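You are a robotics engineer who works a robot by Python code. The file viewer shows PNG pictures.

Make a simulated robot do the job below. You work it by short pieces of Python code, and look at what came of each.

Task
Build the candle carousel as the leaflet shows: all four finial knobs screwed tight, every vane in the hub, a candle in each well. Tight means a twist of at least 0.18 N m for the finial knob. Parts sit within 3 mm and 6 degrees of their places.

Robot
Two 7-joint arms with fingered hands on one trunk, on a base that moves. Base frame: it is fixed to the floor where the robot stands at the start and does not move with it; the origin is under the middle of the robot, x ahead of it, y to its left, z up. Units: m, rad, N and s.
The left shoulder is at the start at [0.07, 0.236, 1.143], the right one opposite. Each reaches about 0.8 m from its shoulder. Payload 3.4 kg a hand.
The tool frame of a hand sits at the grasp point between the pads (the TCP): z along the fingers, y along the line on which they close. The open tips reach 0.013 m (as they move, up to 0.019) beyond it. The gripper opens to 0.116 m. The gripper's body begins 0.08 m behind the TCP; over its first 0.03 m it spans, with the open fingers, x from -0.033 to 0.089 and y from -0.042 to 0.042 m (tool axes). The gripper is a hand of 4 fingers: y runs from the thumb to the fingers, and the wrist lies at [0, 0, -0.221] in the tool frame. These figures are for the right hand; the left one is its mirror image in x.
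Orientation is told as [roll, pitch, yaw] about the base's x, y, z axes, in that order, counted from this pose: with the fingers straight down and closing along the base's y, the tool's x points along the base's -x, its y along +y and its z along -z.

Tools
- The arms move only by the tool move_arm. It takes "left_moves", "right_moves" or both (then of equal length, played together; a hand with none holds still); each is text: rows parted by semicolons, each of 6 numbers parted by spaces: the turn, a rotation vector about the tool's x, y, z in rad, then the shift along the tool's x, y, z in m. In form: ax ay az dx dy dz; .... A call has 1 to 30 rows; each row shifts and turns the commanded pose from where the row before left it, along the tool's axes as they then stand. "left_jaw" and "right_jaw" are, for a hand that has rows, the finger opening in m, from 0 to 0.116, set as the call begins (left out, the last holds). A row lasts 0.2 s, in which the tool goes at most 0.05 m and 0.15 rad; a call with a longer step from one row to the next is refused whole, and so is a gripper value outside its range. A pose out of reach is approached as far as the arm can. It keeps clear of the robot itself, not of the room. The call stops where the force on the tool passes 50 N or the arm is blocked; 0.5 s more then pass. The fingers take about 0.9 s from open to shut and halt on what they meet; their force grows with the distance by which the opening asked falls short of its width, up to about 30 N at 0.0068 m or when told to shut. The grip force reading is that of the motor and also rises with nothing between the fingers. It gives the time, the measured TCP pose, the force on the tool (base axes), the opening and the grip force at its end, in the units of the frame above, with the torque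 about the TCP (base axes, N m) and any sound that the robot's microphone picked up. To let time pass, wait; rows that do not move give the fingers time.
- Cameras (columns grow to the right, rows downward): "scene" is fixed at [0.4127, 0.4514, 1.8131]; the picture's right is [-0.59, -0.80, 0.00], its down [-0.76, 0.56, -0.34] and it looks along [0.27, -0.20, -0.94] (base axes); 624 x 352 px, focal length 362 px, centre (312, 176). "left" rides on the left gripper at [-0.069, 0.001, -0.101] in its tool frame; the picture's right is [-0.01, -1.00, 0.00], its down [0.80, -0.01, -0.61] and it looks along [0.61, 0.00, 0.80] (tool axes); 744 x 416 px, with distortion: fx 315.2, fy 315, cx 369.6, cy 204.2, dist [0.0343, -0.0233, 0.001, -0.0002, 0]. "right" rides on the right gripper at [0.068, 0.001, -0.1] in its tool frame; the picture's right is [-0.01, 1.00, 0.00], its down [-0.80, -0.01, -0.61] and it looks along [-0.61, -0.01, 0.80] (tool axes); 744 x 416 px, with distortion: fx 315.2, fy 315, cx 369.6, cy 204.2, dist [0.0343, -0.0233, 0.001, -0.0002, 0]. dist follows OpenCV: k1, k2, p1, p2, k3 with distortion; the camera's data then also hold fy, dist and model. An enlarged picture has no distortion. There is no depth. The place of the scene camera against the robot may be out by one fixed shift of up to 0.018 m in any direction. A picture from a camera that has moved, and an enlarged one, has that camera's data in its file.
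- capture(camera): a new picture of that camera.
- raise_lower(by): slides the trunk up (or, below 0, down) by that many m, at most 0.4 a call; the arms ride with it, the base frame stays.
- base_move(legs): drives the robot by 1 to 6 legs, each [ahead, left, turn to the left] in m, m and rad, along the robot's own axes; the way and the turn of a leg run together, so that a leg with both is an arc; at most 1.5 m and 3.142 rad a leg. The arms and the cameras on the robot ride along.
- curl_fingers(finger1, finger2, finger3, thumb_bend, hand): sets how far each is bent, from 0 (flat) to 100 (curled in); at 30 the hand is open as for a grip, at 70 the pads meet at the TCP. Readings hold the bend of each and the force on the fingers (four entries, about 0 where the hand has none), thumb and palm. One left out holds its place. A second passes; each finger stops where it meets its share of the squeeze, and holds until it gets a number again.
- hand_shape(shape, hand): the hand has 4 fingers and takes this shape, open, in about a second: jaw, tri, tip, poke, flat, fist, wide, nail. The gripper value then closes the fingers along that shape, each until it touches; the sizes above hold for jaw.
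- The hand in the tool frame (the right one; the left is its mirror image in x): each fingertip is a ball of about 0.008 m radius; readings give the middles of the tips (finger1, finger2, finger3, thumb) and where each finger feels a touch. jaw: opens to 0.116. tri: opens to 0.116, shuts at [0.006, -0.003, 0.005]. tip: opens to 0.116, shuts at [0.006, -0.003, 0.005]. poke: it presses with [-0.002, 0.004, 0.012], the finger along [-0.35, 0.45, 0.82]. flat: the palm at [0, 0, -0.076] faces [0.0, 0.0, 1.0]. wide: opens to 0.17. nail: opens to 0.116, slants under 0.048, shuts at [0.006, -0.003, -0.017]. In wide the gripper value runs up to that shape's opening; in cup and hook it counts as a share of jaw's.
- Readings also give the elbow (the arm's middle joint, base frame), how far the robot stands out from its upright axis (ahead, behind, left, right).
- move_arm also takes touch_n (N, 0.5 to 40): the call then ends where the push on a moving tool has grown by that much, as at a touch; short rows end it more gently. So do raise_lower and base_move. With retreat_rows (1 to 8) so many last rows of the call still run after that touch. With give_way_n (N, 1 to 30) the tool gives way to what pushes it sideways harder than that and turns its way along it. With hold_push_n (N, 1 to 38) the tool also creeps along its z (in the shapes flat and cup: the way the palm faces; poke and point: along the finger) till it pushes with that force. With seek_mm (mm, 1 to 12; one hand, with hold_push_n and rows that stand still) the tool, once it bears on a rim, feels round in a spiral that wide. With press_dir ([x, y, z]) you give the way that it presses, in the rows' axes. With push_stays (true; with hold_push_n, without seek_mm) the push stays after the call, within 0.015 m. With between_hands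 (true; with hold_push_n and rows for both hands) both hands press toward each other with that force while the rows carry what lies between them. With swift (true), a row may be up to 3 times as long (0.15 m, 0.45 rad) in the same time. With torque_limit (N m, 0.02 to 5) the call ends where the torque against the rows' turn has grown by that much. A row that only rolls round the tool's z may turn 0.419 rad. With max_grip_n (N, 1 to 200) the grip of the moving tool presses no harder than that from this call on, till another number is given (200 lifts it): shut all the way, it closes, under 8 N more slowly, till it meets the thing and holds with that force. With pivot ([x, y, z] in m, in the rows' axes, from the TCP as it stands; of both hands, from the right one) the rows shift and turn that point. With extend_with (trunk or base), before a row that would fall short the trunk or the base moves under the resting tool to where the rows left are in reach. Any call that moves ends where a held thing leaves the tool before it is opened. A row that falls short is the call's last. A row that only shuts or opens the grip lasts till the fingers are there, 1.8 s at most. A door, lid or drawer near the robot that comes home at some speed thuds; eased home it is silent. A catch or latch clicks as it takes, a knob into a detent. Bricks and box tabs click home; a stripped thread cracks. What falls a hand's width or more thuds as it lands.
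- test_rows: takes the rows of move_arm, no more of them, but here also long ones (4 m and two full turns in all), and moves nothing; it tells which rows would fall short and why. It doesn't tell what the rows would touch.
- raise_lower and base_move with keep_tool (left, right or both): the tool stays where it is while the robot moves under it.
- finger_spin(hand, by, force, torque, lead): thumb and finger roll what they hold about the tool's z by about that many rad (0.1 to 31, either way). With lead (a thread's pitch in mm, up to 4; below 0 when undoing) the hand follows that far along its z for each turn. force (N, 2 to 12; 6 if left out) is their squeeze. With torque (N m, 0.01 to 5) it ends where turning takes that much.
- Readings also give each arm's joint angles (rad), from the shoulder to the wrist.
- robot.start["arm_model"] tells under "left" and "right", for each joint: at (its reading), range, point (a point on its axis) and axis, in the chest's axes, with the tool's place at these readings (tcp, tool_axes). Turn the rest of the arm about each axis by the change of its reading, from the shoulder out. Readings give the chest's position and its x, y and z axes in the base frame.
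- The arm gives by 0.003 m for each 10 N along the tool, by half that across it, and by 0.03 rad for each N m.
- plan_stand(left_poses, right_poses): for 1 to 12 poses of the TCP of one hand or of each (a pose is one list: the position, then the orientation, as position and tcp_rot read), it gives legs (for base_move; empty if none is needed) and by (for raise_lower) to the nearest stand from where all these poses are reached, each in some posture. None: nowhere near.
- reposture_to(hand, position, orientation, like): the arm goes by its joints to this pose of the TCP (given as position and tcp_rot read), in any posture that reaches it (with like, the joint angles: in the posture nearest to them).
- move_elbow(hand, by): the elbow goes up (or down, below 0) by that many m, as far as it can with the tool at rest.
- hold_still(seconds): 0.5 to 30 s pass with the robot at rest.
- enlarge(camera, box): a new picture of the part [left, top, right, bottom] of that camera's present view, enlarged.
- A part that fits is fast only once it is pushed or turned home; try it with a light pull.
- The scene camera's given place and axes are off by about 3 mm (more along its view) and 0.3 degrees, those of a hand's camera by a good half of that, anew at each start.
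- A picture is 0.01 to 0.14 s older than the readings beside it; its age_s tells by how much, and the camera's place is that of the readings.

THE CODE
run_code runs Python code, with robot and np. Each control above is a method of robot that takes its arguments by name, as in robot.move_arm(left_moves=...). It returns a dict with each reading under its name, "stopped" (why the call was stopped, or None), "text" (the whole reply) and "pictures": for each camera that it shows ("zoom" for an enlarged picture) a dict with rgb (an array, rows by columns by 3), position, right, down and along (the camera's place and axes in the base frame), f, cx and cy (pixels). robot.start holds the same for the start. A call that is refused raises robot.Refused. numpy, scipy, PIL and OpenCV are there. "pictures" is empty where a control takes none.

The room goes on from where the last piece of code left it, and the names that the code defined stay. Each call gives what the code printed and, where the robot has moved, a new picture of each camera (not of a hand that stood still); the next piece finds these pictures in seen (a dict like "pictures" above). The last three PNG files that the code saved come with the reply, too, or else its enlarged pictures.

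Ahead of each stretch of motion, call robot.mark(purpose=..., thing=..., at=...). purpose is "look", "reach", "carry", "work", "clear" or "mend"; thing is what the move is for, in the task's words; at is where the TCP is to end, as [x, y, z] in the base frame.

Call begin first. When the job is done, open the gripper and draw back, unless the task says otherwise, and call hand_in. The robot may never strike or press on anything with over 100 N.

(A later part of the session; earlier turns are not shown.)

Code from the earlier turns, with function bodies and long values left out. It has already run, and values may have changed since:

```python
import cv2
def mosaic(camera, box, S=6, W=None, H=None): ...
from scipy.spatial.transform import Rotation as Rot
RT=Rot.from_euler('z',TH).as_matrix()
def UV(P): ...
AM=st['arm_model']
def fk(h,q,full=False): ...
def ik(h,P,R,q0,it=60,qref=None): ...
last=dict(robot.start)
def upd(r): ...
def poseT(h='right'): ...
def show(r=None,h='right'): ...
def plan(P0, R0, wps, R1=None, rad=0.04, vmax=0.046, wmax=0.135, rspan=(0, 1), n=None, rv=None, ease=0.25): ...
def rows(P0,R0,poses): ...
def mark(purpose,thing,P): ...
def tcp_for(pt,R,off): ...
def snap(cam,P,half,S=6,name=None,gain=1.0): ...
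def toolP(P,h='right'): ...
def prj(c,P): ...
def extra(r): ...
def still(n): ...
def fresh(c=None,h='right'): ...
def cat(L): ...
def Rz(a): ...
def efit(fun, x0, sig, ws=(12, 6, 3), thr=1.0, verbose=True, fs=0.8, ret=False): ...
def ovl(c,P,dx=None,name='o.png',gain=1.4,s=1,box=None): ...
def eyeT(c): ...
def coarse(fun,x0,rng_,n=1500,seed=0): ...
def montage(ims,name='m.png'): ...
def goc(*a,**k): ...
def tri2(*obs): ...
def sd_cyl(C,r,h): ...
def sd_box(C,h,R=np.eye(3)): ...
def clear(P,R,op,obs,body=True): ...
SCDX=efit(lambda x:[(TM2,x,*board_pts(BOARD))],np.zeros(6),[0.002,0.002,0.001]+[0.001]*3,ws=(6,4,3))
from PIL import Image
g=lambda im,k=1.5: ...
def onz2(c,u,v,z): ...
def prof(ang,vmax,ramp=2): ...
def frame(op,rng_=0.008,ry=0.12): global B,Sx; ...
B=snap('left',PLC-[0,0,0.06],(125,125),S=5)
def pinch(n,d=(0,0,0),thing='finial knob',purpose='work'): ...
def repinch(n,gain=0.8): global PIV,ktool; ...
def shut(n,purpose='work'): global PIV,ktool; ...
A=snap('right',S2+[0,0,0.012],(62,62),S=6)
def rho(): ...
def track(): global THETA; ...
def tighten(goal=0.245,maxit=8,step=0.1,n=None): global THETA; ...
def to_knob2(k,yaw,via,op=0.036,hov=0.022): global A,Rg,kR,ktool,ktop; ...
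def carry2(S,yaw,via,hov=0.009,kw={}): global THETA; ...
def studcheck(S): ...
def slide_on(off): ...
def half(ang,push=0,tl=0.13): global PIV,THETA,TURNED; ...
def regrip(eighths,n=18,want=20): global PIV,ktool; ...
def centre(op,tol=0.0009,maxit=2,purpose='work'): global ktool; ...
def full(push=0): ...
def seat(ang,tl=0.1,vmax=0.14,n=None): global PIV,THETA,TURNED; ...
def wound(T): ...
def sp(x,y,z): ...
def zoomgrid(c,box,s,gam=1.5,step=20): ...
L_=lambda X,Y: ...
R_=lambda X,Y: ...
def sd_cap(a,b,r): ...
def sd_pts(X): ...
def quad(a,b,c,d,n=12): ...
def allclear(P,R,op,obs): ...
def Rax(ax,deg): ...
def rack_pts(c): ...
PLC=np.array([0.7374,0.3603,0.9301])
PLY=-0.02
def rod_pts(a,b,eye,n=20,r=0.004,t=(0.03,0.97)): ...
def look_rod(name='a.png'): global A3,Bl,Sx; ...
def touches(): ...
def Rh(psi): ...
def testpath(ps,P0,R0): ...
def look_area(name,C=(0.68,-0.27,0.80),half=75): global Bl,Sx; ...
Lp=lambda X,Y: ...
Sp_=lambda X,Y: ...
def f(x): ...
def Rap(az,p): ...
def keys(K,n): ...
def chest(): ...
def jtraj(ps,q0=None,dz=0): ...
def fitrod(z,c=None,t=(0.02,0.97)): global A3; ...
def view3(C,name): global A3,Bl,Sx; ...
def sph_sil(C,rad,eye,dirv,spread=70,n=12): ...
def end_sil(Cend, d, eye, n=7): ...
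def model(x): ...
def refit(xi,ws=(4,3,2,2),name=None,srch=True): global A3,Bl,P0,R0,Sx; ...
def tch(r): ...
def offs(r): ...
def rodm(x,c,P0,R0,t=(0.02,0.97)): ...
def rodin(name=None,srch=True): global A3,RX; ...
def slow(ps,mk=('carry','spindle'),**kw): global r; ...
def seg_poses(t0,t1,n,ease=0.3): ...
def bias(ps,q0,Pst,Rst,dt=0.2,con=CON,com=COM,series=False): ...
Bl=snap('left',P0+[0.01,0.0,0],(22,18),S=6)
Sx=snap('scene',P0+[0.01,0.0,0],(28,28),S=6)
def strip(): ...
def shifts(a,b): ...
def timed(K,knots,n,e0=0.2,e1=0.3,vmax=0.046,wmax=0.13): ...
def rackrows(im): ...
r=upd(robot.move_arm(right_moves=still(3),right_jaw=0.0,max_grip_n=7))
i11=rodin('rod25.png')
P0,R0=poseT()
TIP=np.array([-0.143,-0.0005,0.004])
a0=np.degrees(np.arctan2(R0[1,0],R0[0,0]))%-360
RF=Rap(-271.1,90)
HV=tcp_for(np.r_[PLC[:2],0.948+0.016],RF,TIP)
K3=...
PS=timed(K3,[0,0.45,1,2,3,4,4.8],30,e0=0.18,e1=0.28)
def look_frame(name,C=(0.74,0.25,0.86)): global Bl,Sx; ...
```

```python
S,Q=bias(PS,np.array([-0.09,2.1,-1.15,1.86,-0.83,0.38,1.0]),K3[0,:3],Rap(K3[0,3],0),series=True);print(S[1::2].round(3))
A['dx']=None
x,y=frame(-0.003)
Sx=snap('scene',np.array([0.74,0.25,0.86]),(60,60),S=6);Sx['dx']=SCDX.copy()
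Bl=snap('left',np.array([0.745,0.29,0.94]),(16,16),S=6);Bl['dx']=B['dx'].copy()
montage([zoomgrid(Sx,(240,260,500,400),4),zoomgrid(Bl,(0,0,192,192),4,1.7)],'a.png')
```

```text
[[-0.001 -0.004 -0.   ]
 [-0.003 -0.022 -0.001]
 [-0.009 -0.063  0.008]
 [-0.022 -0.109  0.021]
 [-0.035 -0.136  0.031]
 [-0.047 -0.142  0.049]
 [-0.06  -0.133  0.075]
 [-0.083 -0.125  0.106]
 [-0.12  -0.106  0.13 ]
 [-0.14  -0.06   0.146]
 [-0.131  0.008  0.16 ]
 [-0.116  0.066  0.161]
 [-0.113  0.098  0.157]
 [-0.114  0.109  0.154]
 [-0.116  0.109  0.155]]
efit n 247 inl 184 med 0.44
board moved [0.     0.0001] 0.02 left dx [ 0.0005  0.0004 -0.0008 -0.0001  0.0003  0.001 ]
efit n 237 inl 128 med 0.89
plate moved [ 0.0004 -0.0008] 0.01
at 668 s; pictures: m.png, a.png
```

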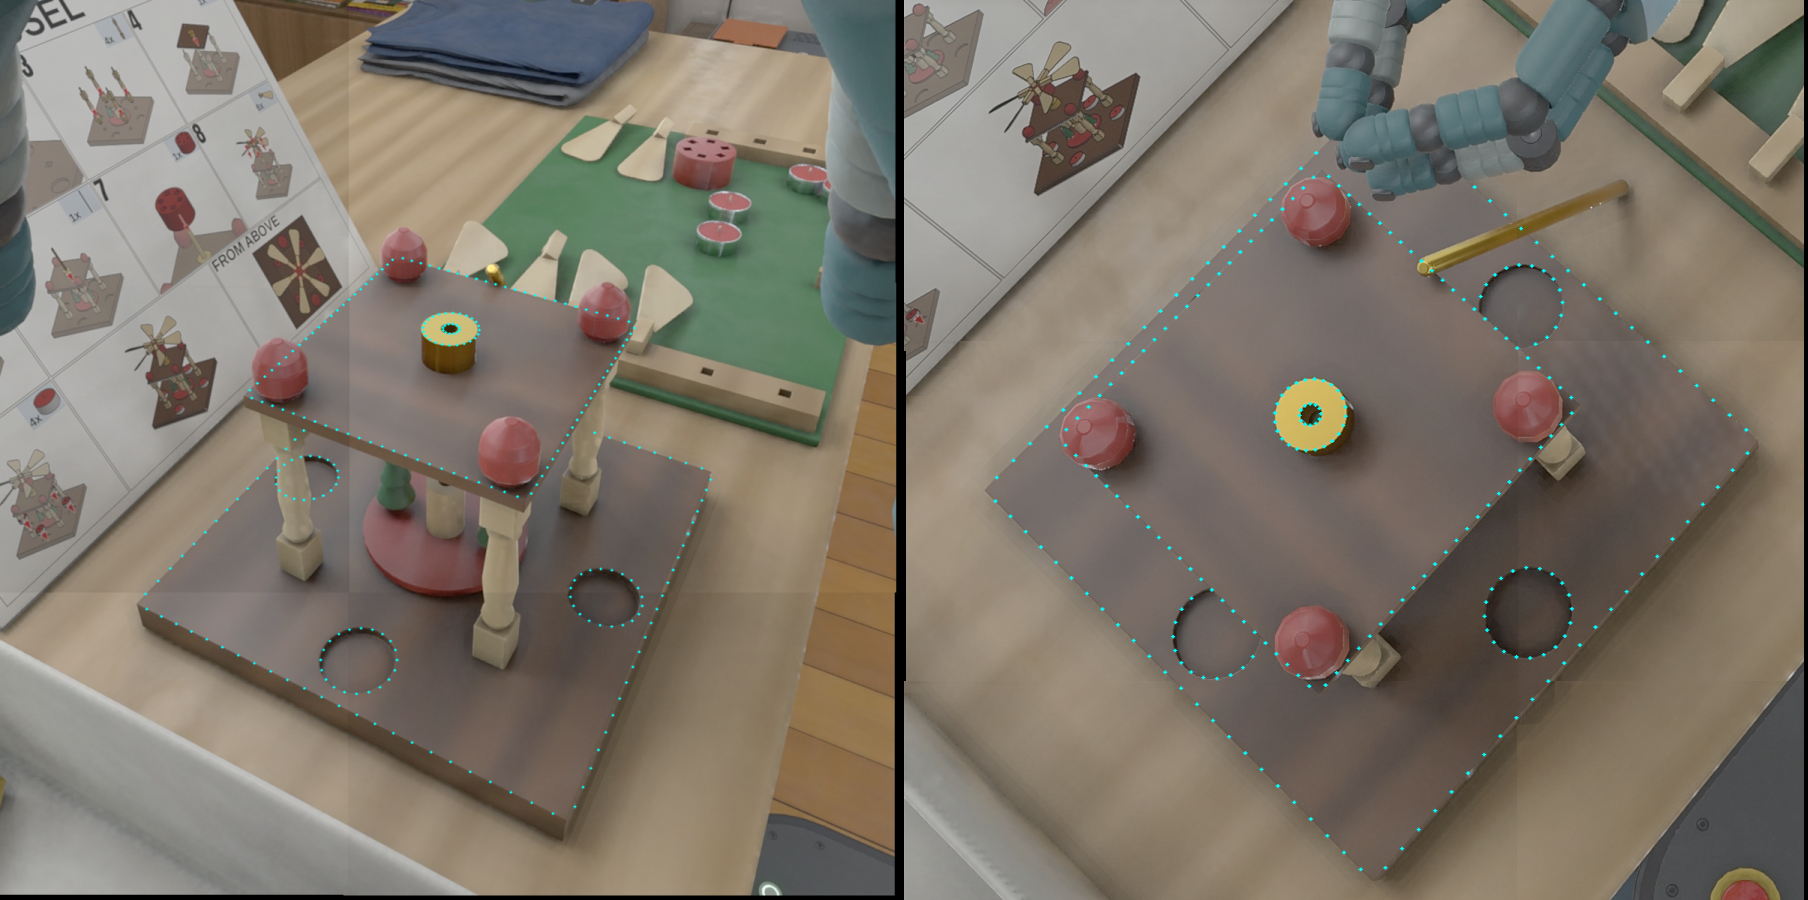

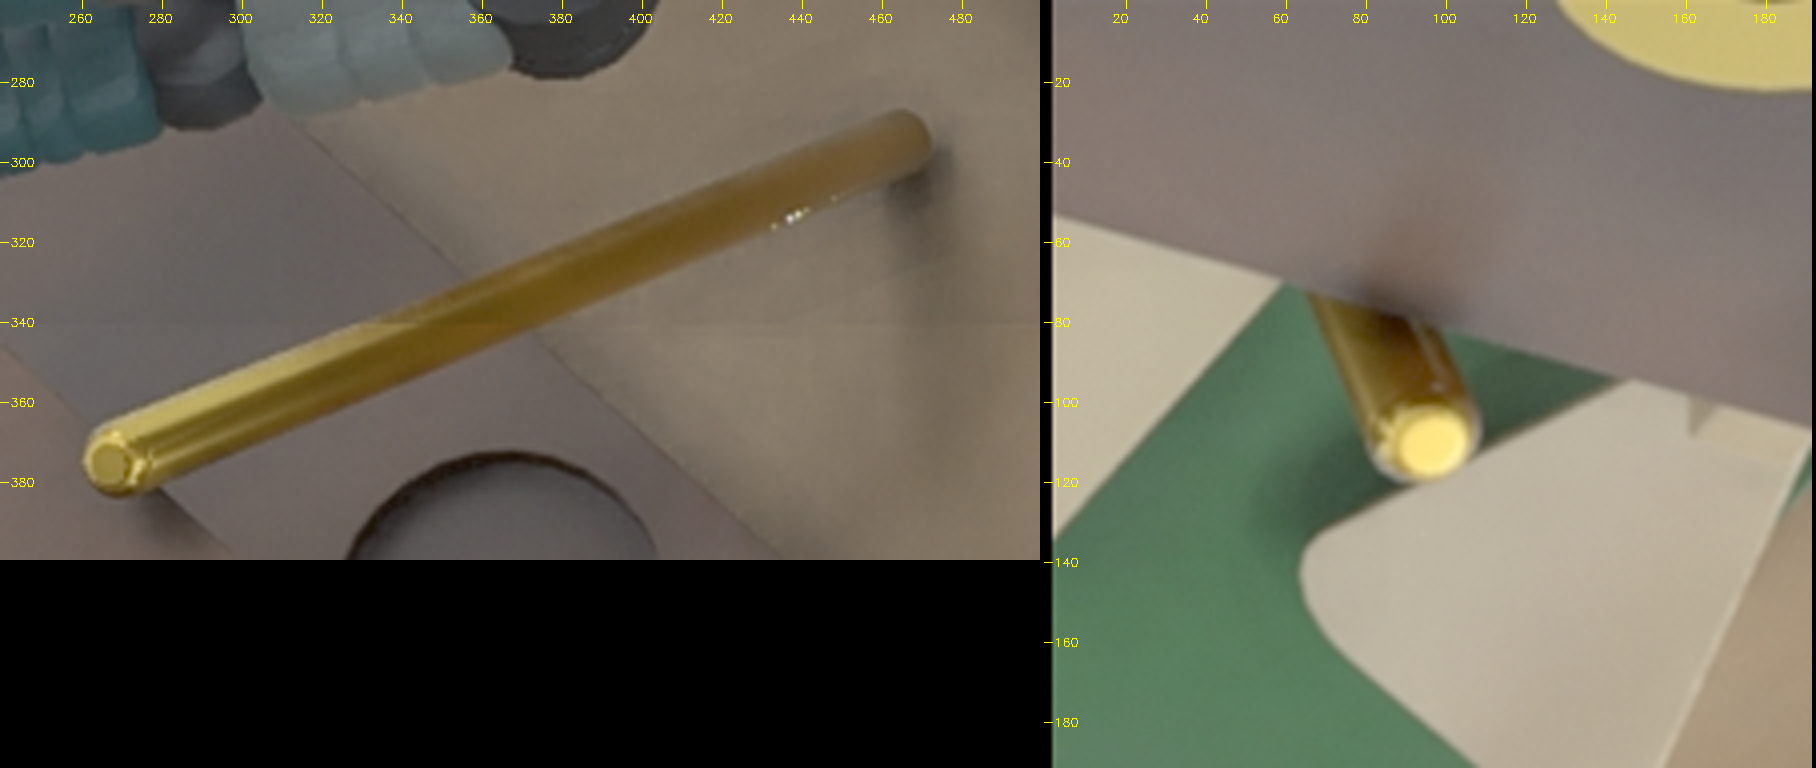

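```python
PLC=np.array([0.7378,0.3595,0.9301])
T_,e=tri2((Sx,266.6,375.4),(Bl,96.1,109.9));print(T_,e)
for z in(0.784,0.786,0.788):
    F_=onz2(Sx,466.5,294.9,z);print(F_,np.linalg.norm(T_-F_))
F_=onz2(Sx,466.5,294.9,0.786)
def f(x):
    a=F_+[x[0],x[1],0];b=T_+x[2:5];d=(b-a)/np.linalg.norm(b-a)
    return [(Sx,SCDX,*cat([rod_pts(a,b,eyeT(Sx),30,0.00395),end_sil(a,-d,eyeT(Sx)),end_sil(b,d,eyeT(Sx))])),(Bl,Bl['dx'],*cat([rod_pts(a,b,eyeT(Bl),6,0.00395,t=(0.86,0.97)),end_sil(b,d,eyeT(Bl))]))]
x=efit(f,np.zeros(5),[.001]*5,ws=(4,3));FT=F_+[x[0],x[1],0];TP=T_+x[2:5];dL=(TP-FT)/np.linalg.norm(TP-FT)
AZ=np.degrees(np.arctan2(dL[1],dL[0]));EL=np.degrees(np.arcsin(dL[2]));print(FT,TP,np.linalg.norm(TP-FT),'az',AZ,'el',EL)
KN={f'k{i}':sd_cyl(np.r_[PLC[:2]+Rz(PLY)[:2,:2]@np.array(s)*.06,PLC[2]],.0135,.029) for i,s in enumerate([(1,1),(1,-1),(-1,1),(-1,-1)])}
KN['bush']=sd_cyl(PLC,.014,.018);KN['plate']=sd_box(PLC-[0,0,.005],np.array([.074,.074,.005]),Rz(PLY))
for i,s in enumerate([(1,-1),(-1,-1)]): KN[f'col{i}']=sd_box(np.r_[PLC[:2]+Rz(PLY)[:2,:2]@np.array(s)*.06,0.862],np.array([.009,.009,.06]),Rz(PLY))
print('rod to plate',KN['plate'](FT+np.linspace(0,0.19,191)[:,None]*dL).min()-.004,np.argmin(KN['plate'](FT+np.linspace(0,0.19,191)[:,None]*dL)))
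RL=Rap(AZ,EL)
for s in(0.134,0.138,0.142):
    for op in(0.004,0.017):
        P=tcp_for(FT+dL*s,RL,[0,0.001,0.0048]);c=allclear(P,RL,op,KN);print(s,op,P,{k:v for k,v in c.items() if v<20})
```

```text
[0.7467 0.2876 0.941 ] [0.0006, 0.0006]
[0.7412 0.1863 0.784 ] 0.18697822322707774
[0.7407 0.1866 0.786 ] 0.18515221956519326
[0.7403 0.1869 0.788 ] 0.1833314053961386
efit n 92 inl 70 med 0.55
[0.7407 0.1867 0.786 ] [0.7467 0.2883 0.9411] 0.1855757305669637 az 86.62299435766033 el 56.71602209892102
rod to plate -0.0004630123732864929 175
0.134 0.004 [0.7438 0.2561 0.9007] {'plate': 7.6}
0.134 0.017 [0.7438 0.2561 0.9007] {'plate': 7.5}
0.138 0.004 [0.7439 0.2583 0.904 ] {'plate': 3.7}
0.138 0.017 [0.7439 0.2583 0.904 ] {'plate': 3.6}
0.142 0.004 [0.7441 0.2605 0.9073] {'plate': 0.5}
0.142 0.017 [0.7441 0.2605 0.9073] {'plate': 0.4}
at 668 s; pictures: none, as the robot has not moved
```

```python
FT=onz2(Sx,466.5,294.9,0.7815);dL=(TP-FT)/np.linalg.norm(TP-FT);AZ=np.degrees(np.arctan2(dL[1],dL[0]));EL=np.degrees(np.arcsin(dL[2]));print(FT,np.linalg.norm(TP-FT),AZ,EL)
RL=Rap(AZ,EL);GL=tcp_for(TP-dL*0.049,RL,[0,0.001,0.0048]);PRE=GL-RL[:,2]*0.023
P0,R0=poseT();wps=[np.array([0.741,0.222,1.02]),PRE-RL[:,2]*0.022+[0,0,0.005],PRE]
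ps=plan(P0,R0,wps,RL,rad=0.03,vmax=0.03,rspan=(0,0.8))
KN['rod']=sd_cap(FT,TP,0.004)
print(min(clear(P,R,0.02,KN) for P,R in ps),jtraj(ps)[-1].round(2))
r=goc(wps,RL,jaw=0.018,mk=('mend','spindle'),rad=0.03,vmax=0.03,rspan=(0,0.8))
P0,R0=poseT();print('top in tool',toolP(TP),'foot',toolP(FT))
A3=mosaic('right',[290,0,450,376],S=4);A3['kind']='right';fresh(A3)
Sx=snap('scene',P0+[0,0.01,0],(36,36),S=6);Sx['dx']=SCDX.copy()
P,T=rod_pts(FT,TP,eyeT(A3),30,t=(0,1))
montage([ovl(A3,P,None,None),cv2.resize(g(Sx['rgb']),None,fx=2.4,fy=2.4,interpolation=cv2.INTER_CUBIC)],'rod27.png')
```

```text
[0.7417 0.1859 0.7815] 0.18971458615834552 87.20744085319002 57.292832222458415
(np.float64(0.0172), 'rod') [-1.06  2.57  0.35  1.97  0.83  0.53  2.12  0.  ]
right uvz [0.7453 0.238  0.9136] rpy [  0.3  57.2 -92.7] w 0.0168 gf 0.0 F [-0.2 -0.5  0.6] M [0.03, -0.04, -0.01] ff [0.1, 0.0, 0.0, 0.1, 0.0, 0.0] q [-1.1   2.47  0.42  1.98  0.65  0.48  2.24] zc 1.1923 t 671.1 stop None
top in tool [ 0.0504 -0.0012  0.0275] foot [-0.1393 -0.0013  0.0276]
at 671 s; pictures: scene, right, rod27.png
```

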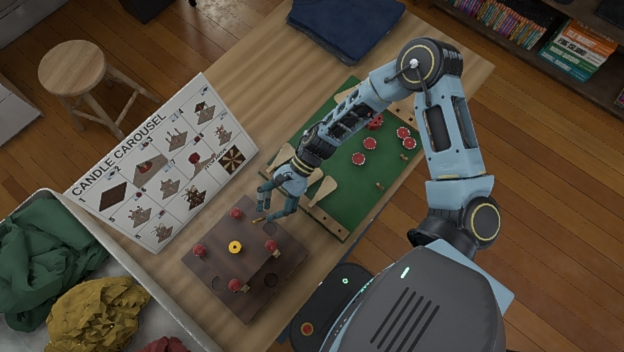

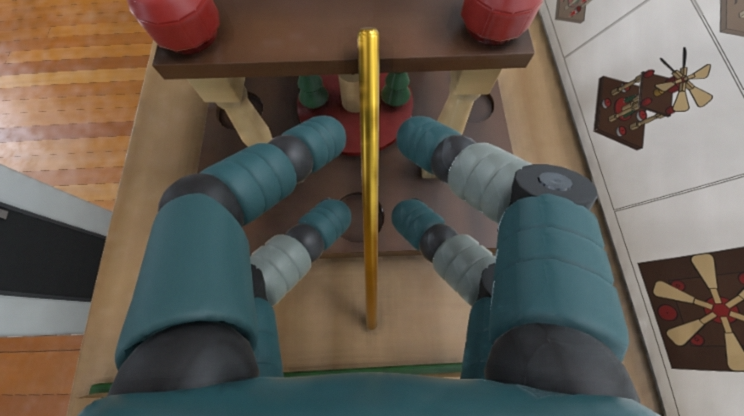

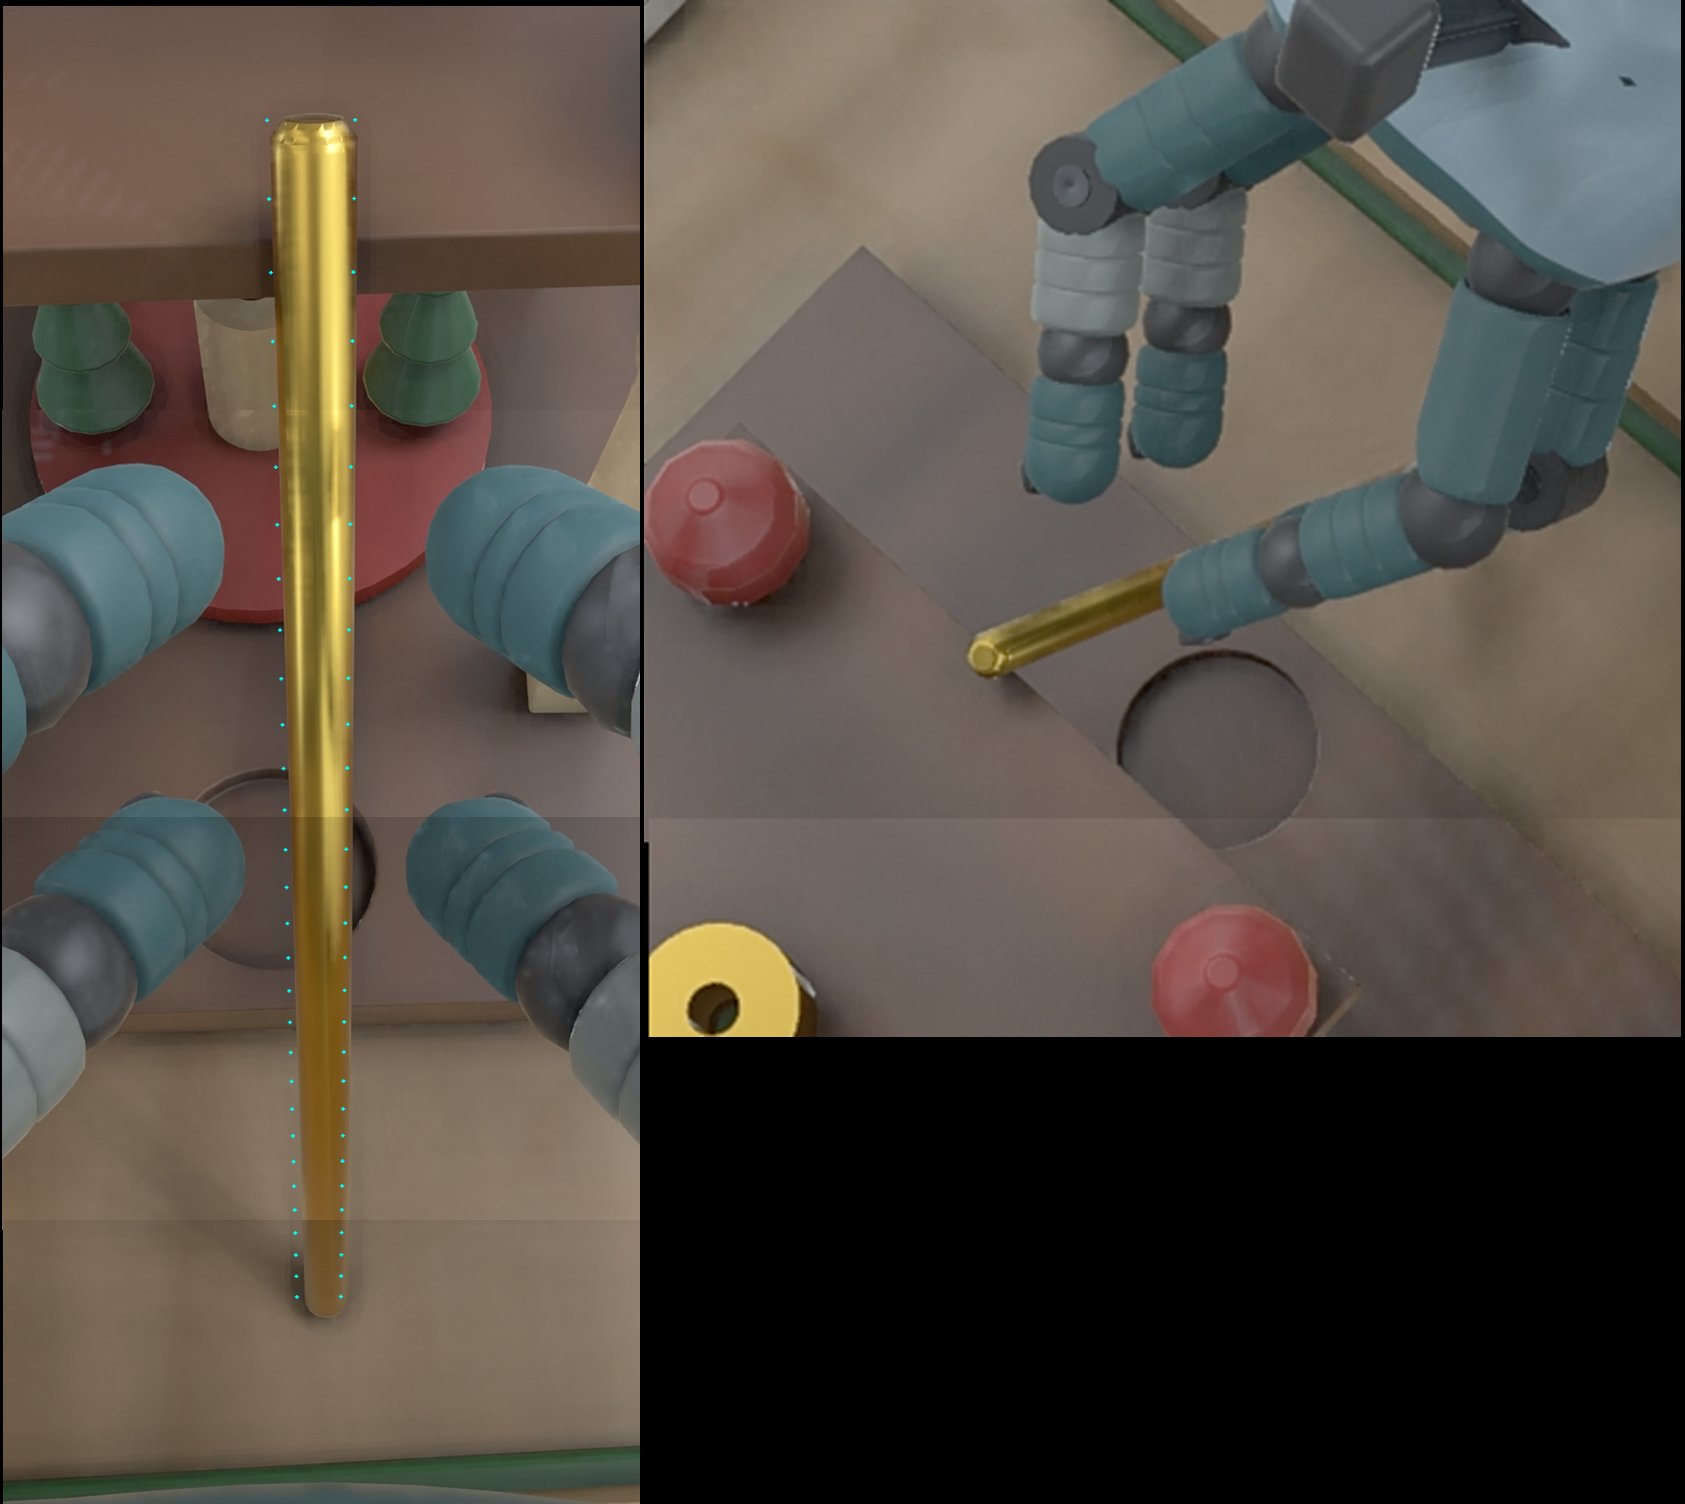

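```python
def model2(x):
    xb,ya,yb,za,zb,yt,zt,y0,xo=x[:9]
    a=P0+R0@[xb-0.190,ya,za];b=P0+R0@[xb,yb,zb];d=(b-a)/np.linalg.norm(b-a);o=[]
    for c,dx,tips,t,ends in((A3,None,[(1,1),(1,-1),(-1,1),(-1,-1)],(0.02,0.97),'ab'),(Sx,np.r_[x[9:12],0,0,0],TIPS_S,TS,'b')):
        e=eyeT(c);L=[rod_pts(a,b,e,24 if c is A3 else 10,0.00395,t=t)]
        if 'a' in ends:L.append(end_sil(a,-d,e))
        if 'b' in ends:L.append(end_sil(b,d,e,9))
        for sx,sy in tips: L.append(sph_sil(P0+R0@[sx*0.019+xo,y0+sy*yt,zt],0.00793,e,R0@np.array([0,-sy*0.8,0.6]),55))
        o.append((c,dx,*cat(L)))
    return o
def refit2(xi,name=None,new=True):
    global A3,Sx,P0,R0
    if new:
        A3=mosaic('right',[290,0,450,376],S=4);A3['kind']='right';fresh(A3);P0,R0=poseT();Sx=snap('scene',P0+[0,0.01,0],(36,36),S=6)
    P0,R0=poseT()
    xi=coarse(model2,xi,[0.002,.002,.002,0.003]+[0]*5+[.003,.003,0],n=2500)
    x,sd=efit(model2,xi,[.002,.002,.002,.003,.003,.001,.0003,.0005,.0003,.002,.002,.002],ws=(5,3,2,2),ret=True)
    print(dict(zip('xb ya yb za zb yt zt y0 xo'.split(),(x[:9]*1000).round(2).tolist())),x[9:]*1000,'sd zb',sd[4]*1000);zz=lambda s:(x[4]+(x[3]-x[4])*(x[0]-s)/0.19-x[6])*1000
    print('rod beyond ball centres: pair1 %.2f pair2 %.2f'%(zz(.019),zz(-.019)),'px',prj(A3,np.array([P0+R0@[x[0]-.19,x[1],x[3]],P0+R0@[x[0],x[2],x[4]]]))[:,1].round(1))
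    if name:
        o=model2(x);montage([ovl(A3,o[0][2],None,None),ovl(Sx,o[1][2],o[1][1],None,s=2.4)],name)
    return x
TIPS_S=[(1,1),(1,-1),(-1,1)];TS=(0.72,0.97);P0,R0=poseT()
xl=refit2(np.array([0.0505,0.0,-0.0005,0.025,0.028,0.0172,0.0064,0.0009,-0.0004,*SCDX[:3]]),'rod28.png',new=False)
```

```text
efit n 174 inl 126 med 0.5
{'xb': 50.42, 'ya': 0.66, 'yb': 0.27, 'za': 28.26, 'zb': 28.01, 'yt': 17.08, 'zt': 6.52, 'y0': 1.13, 'xo': -0.41} [ 0.7916 -0.3708 -1.8982] sd zb 0.4429241642082862
rod beyond ball centres: pair1 21.54 pair2 21.59 px [1300.4  123. ]
at 671 s; pictures: rod28.png
```

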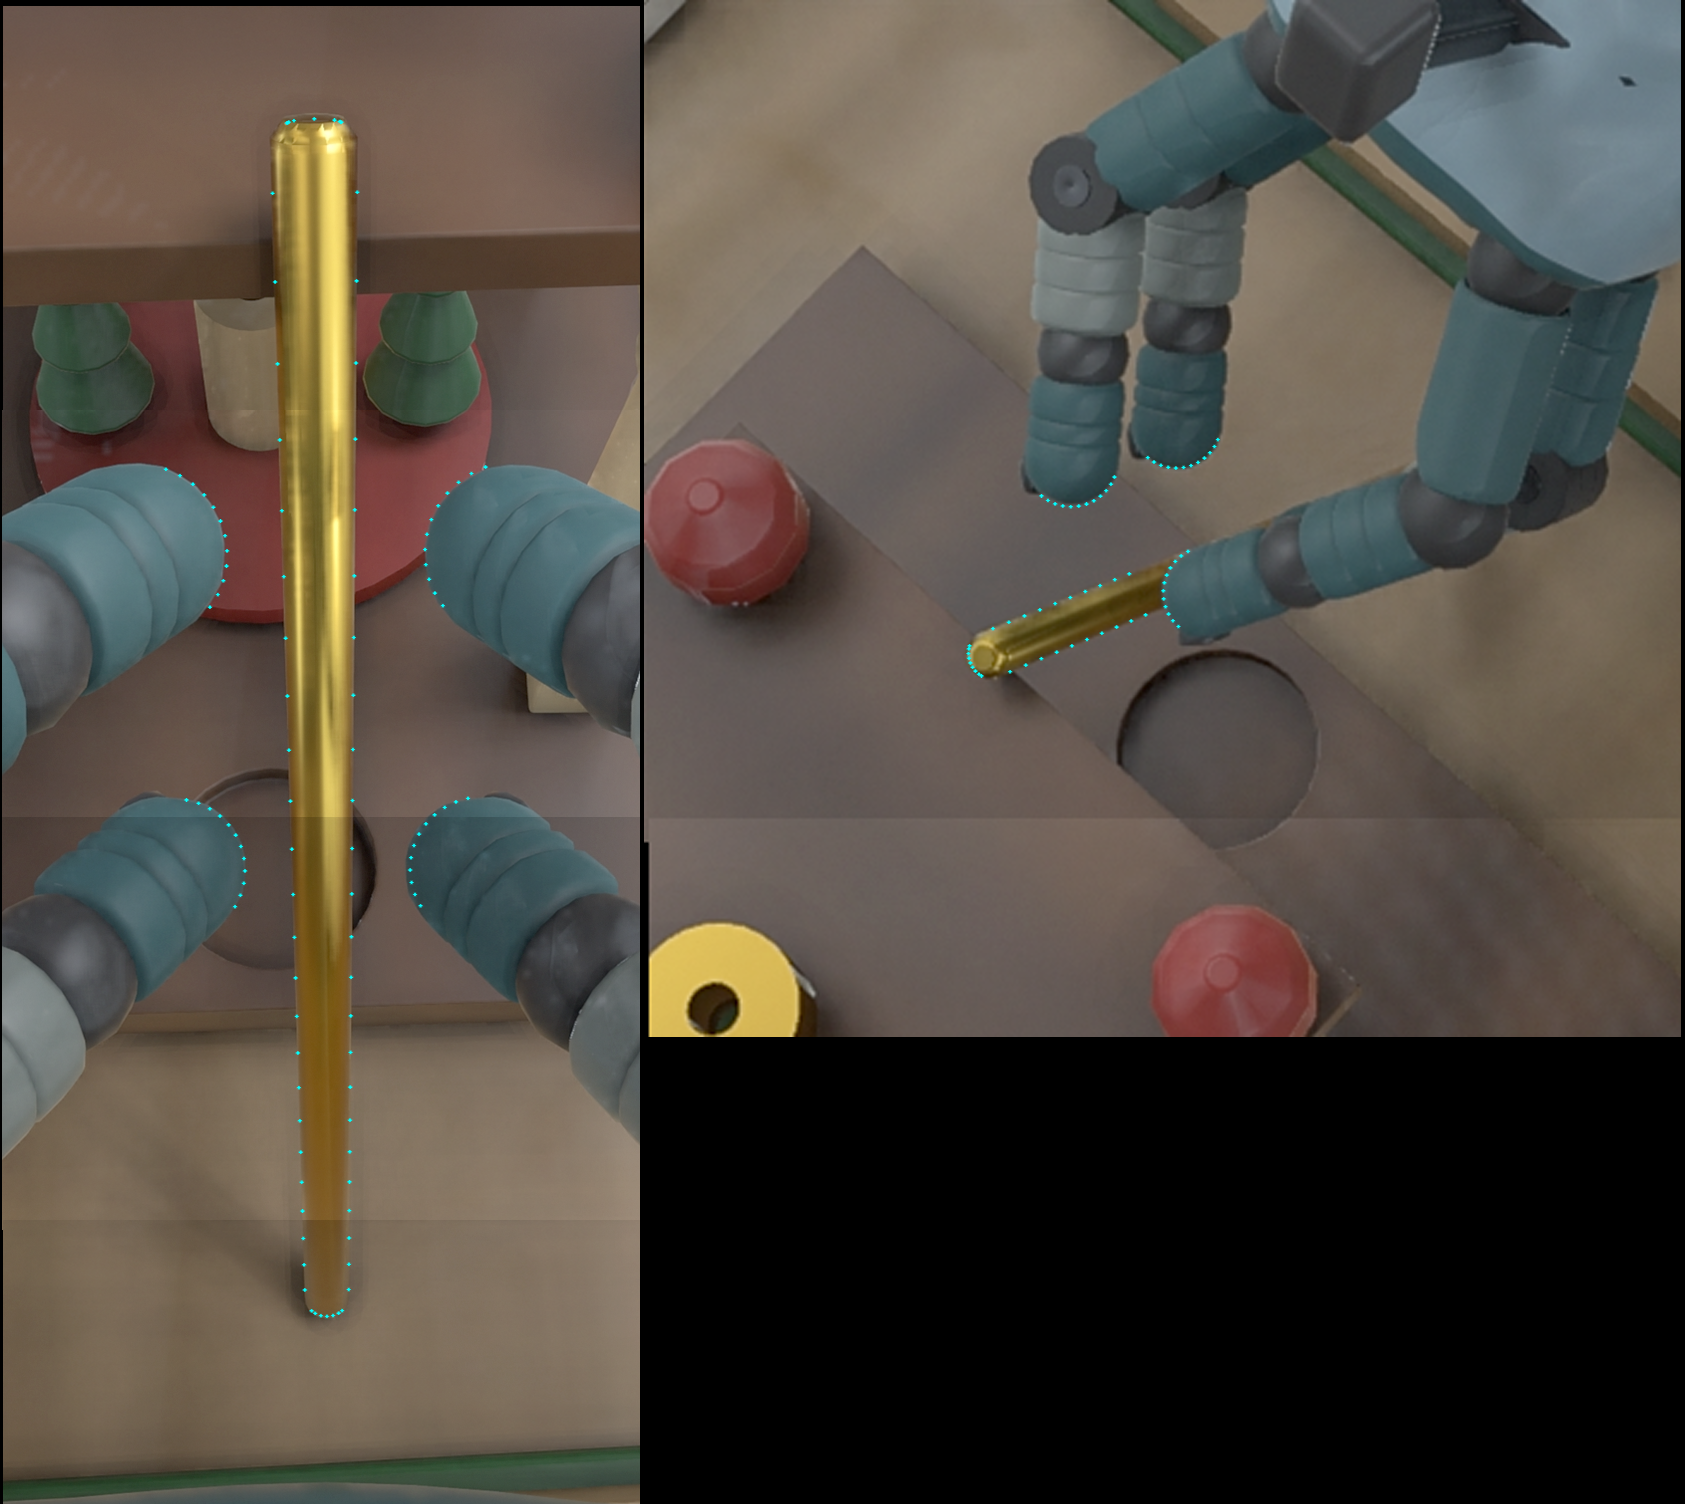

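```python
def toolmove(d,rv=(0,0,0),vmax=0.005,tail=1,mk=None,**kw):
    global r
    P0,R0=poseT();d=np.array(d,float);L=max(np.linalg.norm(d),1e-6);s=np.cumsum(prof(L,vmax,2))/L
    ps=[(P0+R0@d*k,R0@Rot.from_rotvec(np.array(rv)*k).as_matrix()) for k in s];ps+=[ps[-1]]*tail
    if mk: mark(mk[0],mk[1],ps[-1][0])
    r=upd(robot.move_arm(right_moves=rows(P0,R0,ps),**kw));show();extra(r);return r
toolmove((0.0012,-0.00075,0.0212),(0,0.011,0),mk=('mend','spindle'),tail=2)
xi=xl.copy();xi[:5]=[0.0492,0.0014,0.001,0.0054,0.0074];TS=(0.93,0.98)
xl=refit2(xi,'rod29.png')
```

```text
right uvz [0.744  0.2549 0.9048] rpy [  0.1  57.9 -92.6] w 0.0168 gf 0.1 F [-0.5  0.8 -0.6] M [-0.03, 0.01, -0.02] ff [0.0, 0.1, 0.0, 0.0, 0.0, 0.1] q [-1.16  2.51  0.47  1.96  0.72  0.45  2.18] zc 1.1926 t 672.9 stop None
  >> right_mean force: [-0.1, -0.77, -0.17]
efit n 172 inl 119 med 0.54
{'xb': 48.67, 'ya': 1.23, 'yb': 0.95, 'za': 7.47, 'zb': 10.07, 'yt': 17.12, 'zt': 6.61, 'y0': 1.17, 'xo': -0.42} [-0.3975  1.0642 -1.8577] sd zb 0.414596929941234
rod beyond ball centres: pair1 3.06 pair2 2.54 px [1417.9  185.8]
at 673 s; pictures: scene, right, rod29.png
```

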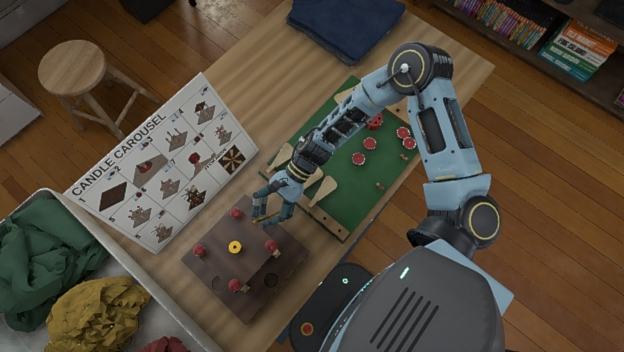

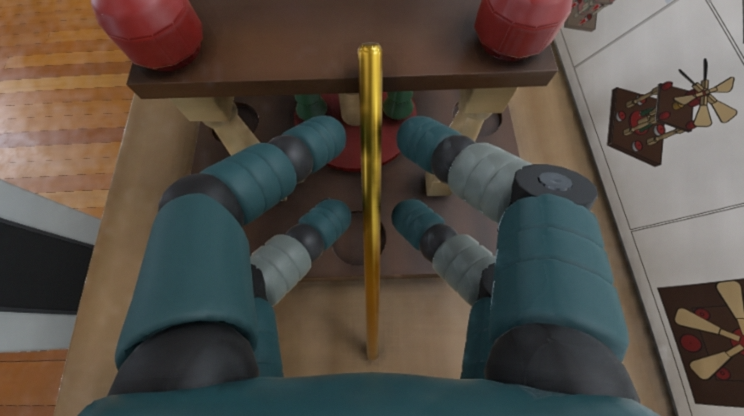

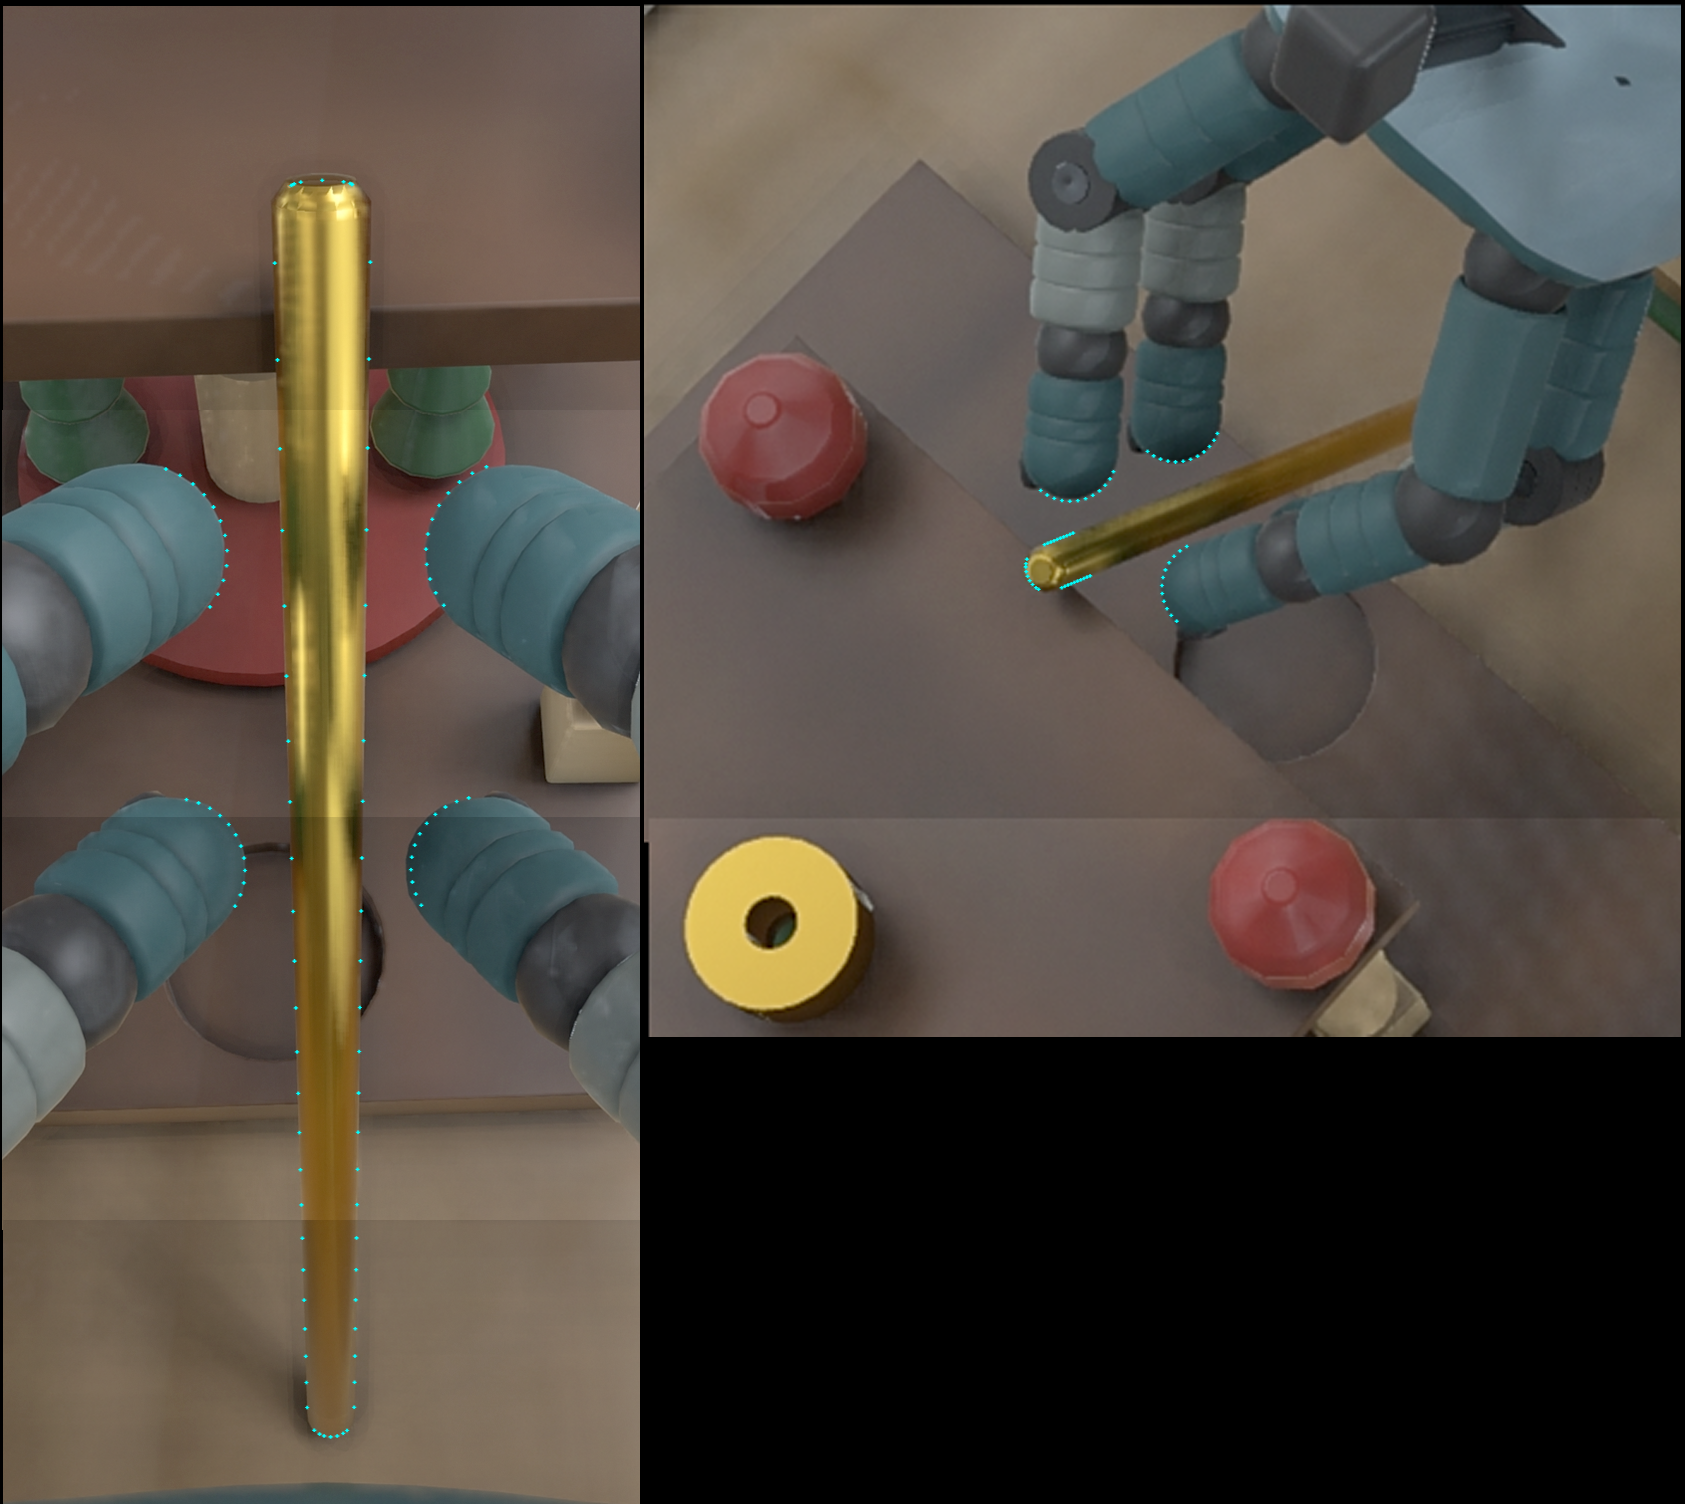

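```python
P0,R0=poseT();q0=np.array(last['right_joint angles']);C,Ax=chest();lo,hi=np.array(AM['right']['range']).T
def family(P,R,q0,dz=0,step=0.08,n=14):
    Pc,Rc=Ax.T@(RT@P-C-[0,0,dz]),Ax.T@RT@R;q,e=ik('right',Pc,Rc,q0);out=[]
    for i in range(n):
        p,Rt,pts,ax=fk('right',q,1);el=RT.T@(C+[0,0,dz]+Ax@pts[3]);out.append(np.r_[q,el,min((q-lo).min(),(hi-q).min()),e])
        J=np.r_[np.cross(ax,p-pts).T,ax.T];nv=np.linalg.svd(J)[2][-1];p2=fk('right',q+nv*1e-3,1)[2][3]
        if (Ax@(p2-pts[3]))[2]>0:nv=-nv
        q,e=ik('right',Pc,Rc,np.clip(q+nv*step*2,lo,hi))
    return np.array(out)
RF=Rap(88.9,90)
for name,P,R in(('grip',P0,R0),('hover',np.array([0.7378,0.355,1.105]),RF),('final',np.array([0.7378,0.355,0.985]),RF)):
    print(name);print(family(P,R,q0)[::2].round(2))
print(testpath([(P0+R0[:,2]*0.003,R0)],P0,R0))
```

```text
grip
[[-1.15  2.54  0.44  1.94  0.78  0.48  2.14  0.62 -0.08  1.26  0.    0.  ]
 [-1.15  2.54  0.44  1.94  0.78  0.48  2.14  0.62 -0.08  1.26  0.    0.  ]
 [-1.15  2.54  0.44  1.94  0.78  0.48  2.14  0.62 -0.08  1.26  0.    0.  ]
 [-1.15  2.54  0.44  1.94  0.78  0.48  2.14  0.62 -0.08  1.26  0.    0.  ]
 [-1.15  2.54  0.44  1.94  0.78  0.48  2.14  0.62 -0.08  1.26  0.    0.  ]
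 [-1.15  2.54  0.44  1.94  0.78  0.48  2.14  0.62 -0.08  1.26  0.    0.  ]
 [-1.15  2.54  0.44  1.94  0.78  0.48  2.14  0.62 -0.08  1.26  0.    0.  ]]
hover
[[-1.15  2.45  0.81  2.05  1.07  0.66  2.06  0.61 -0.1   1.27  0.    0.  ]
 [-1.15  2.45  0.81  2.05  1.07  0.66  2.06  0.61 -0.1   1.27  0.    0.  ]
 [-1.15  2.45  0.81  2.05  1.07  0.66  2.06  0.61 -0.1   1.27  0.    0.  ]
 [-1.15  2.45  0.81  2.05  1.07  0.66  2.06  0.61 -0.1   1.27  0.    0.  ]
 [-1.15  2.45  0.81  2.05  1.07  0.66  2.06  0.61 -0.1   1.27  0.    0.  ]
 [-1.15  2.45  0.81  2.05  1.07  0.66  2.06  0.61 -0.1   1.27  0.    0.  ]
 [-1.15  2.45  0.81  2.05  1.07  0.66  2.06  0.61 -0.1   1.27  0.    0.  ]]
final
[[-1.15  2.57  0.54  2.05  1.23  0.77  1.79  0.63 -0.07  1.27  0.    0.05]
 [-1.15  2.57  0.54  2.05  1.23  0.77  1.79  0.63 -0.07  1.27  0.    0.05]
 [-1.15  2.57  0.54  2.05  1.23  0.77  1.79  0.63 -0.07  1.27  0.    0.05]
 [-1.15  2.57  0.54  2.05  1.23  0.77  1.79  0.63 -0.07  1.27  0.    0.05]
 [-1.15  2.57  0.54  2.05  1.23  0.77  1.79  0.63 -0.07  1.27  0.    0.05]
 [-1.15  2.57  0.54  2.05  1.23  0.77  1.79  0.63 -0.07  1.27  0.    0.05]
 [-1.15  2.57  0.54  2.05  1.23  0.77  1.79  0.63 -0.07  1.27  0.    0.05]]
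every row is in reach
right fingertips at the last pose, as now bent (base frame): [[0.681, 0.437, 0.916], [0.685, 0.417, 0.884], [0.652, 0.412, 0.884], [0.648, 0.431, 0.916]]
at 673 s; pictures: scene
```

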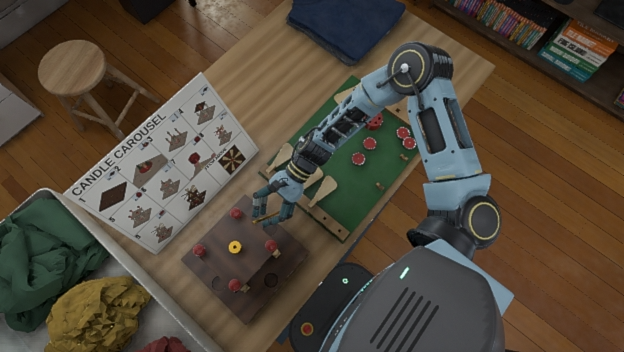

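```python
PL=plan(P0,R0,[P0+[0,-0.004,0.10],np.array([0.742,0.27,1.11]),np.array([0.7378,0.355,1.107])],RF,rspan=(0.05,0.75),n=20)+plan(np.array([0.7378,0.355,1.107]),RF,[np.array([0.7378,0.355,0.983])],n=8)
for dz in(0,-0.08,-0.12,-0.16,-0.2):
    q=q0.copy()
    for k in np.linspace(0,dz,9)[1:]: q=jtraj([(P0,R0)],q,dz=k)[0,:7]
    J=jtraj(PL,q,dz=dz);m=np.minimum(J[:,:7]-lo,hi-J[:,:7])
    print(dz,'grip',q.round(2),'hover',J[19,:7].round(2),'final',J[-1].round(2),'min margin',m.min().round(2),'joint',m.min(0).argmin()+1)
print(last['stands out'],last['trunk travel left (down, up)'],UV(np.array(last['left_elbow'])))
```

```text
0 grip [-1.15  2.54  0.44  1.94  0.78  0.48  2.14] hover [-1.13  2.47  0.79  2.05  1.09  0.67  2.05] final [-1.15  2.57  0.54  2.05  1.23  0.77  1.79  0.05] min margin 0.0 joint 1
-0.08 grip [-0.85  2.54  0.37  2.07  0.71  0.52  2.37] hover [-0.87  2.45  0.78  2.09  1.12  0.65  2.26] final [-1.15  2.57  0.66  2.01  1.2   0.78  1.9   0.  ] min margin 0.0 joint 1
-0.12 grip [-0.7   2.56  0.34  2.11  0.7   0.57  2.47] hover [-0.73  2.47  0.76  2.09  1.14  0.67  2.37] final [-1.09  2.51  0.73  2.04  1.15  0.72  2.01  0.  ] min margin 0.0 joint 2
-0.16 grip [-0.57  2.57  0.33  2.12  0.65  0.62  2.62] hover [-0.63  2.47  0.77  2.06  1.11  0.68  2.51] final [-0.98  2.48  0.75  2.08  1.14  0.68  2.12  0.  ] min margin 0.0 joint 2
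-0.2 grip [-0.45  2.57  0.33  2.12  0.59  0.67  2.77] hover [-0.54  2.49  0.78  2.01  1.08  0.69  2.66] final [-0.88  2.46  0.77  2.09  1.13  0.66  2.24  0.  ] min margin 0.0 joint 2
[0.466, 0.263, 0.574, 0.463] [-0.699, 0.241] [0.348  0.8016 1.2159]
at 673 s; pictures: none, as the robot has not moved
```

```python
c=mosaic('left',[0,0,420,416],S=2);c['kind']='left';c['dx']=B['dx'].copy()
pts=np.array([[u,0.30,z] for u in(0.45,0.49,0.53) for z in np.arange(0.78,1.2,0.05)])
im=ovl(c,pts,None,None,gain=1.6)[::-1,::-1].copy();Image.fromarray(cv2.resize(im,None,fx=1.4,fy=1.4)).save('torso.png')
```

```text
at 673 s; pictures: torso.png
```

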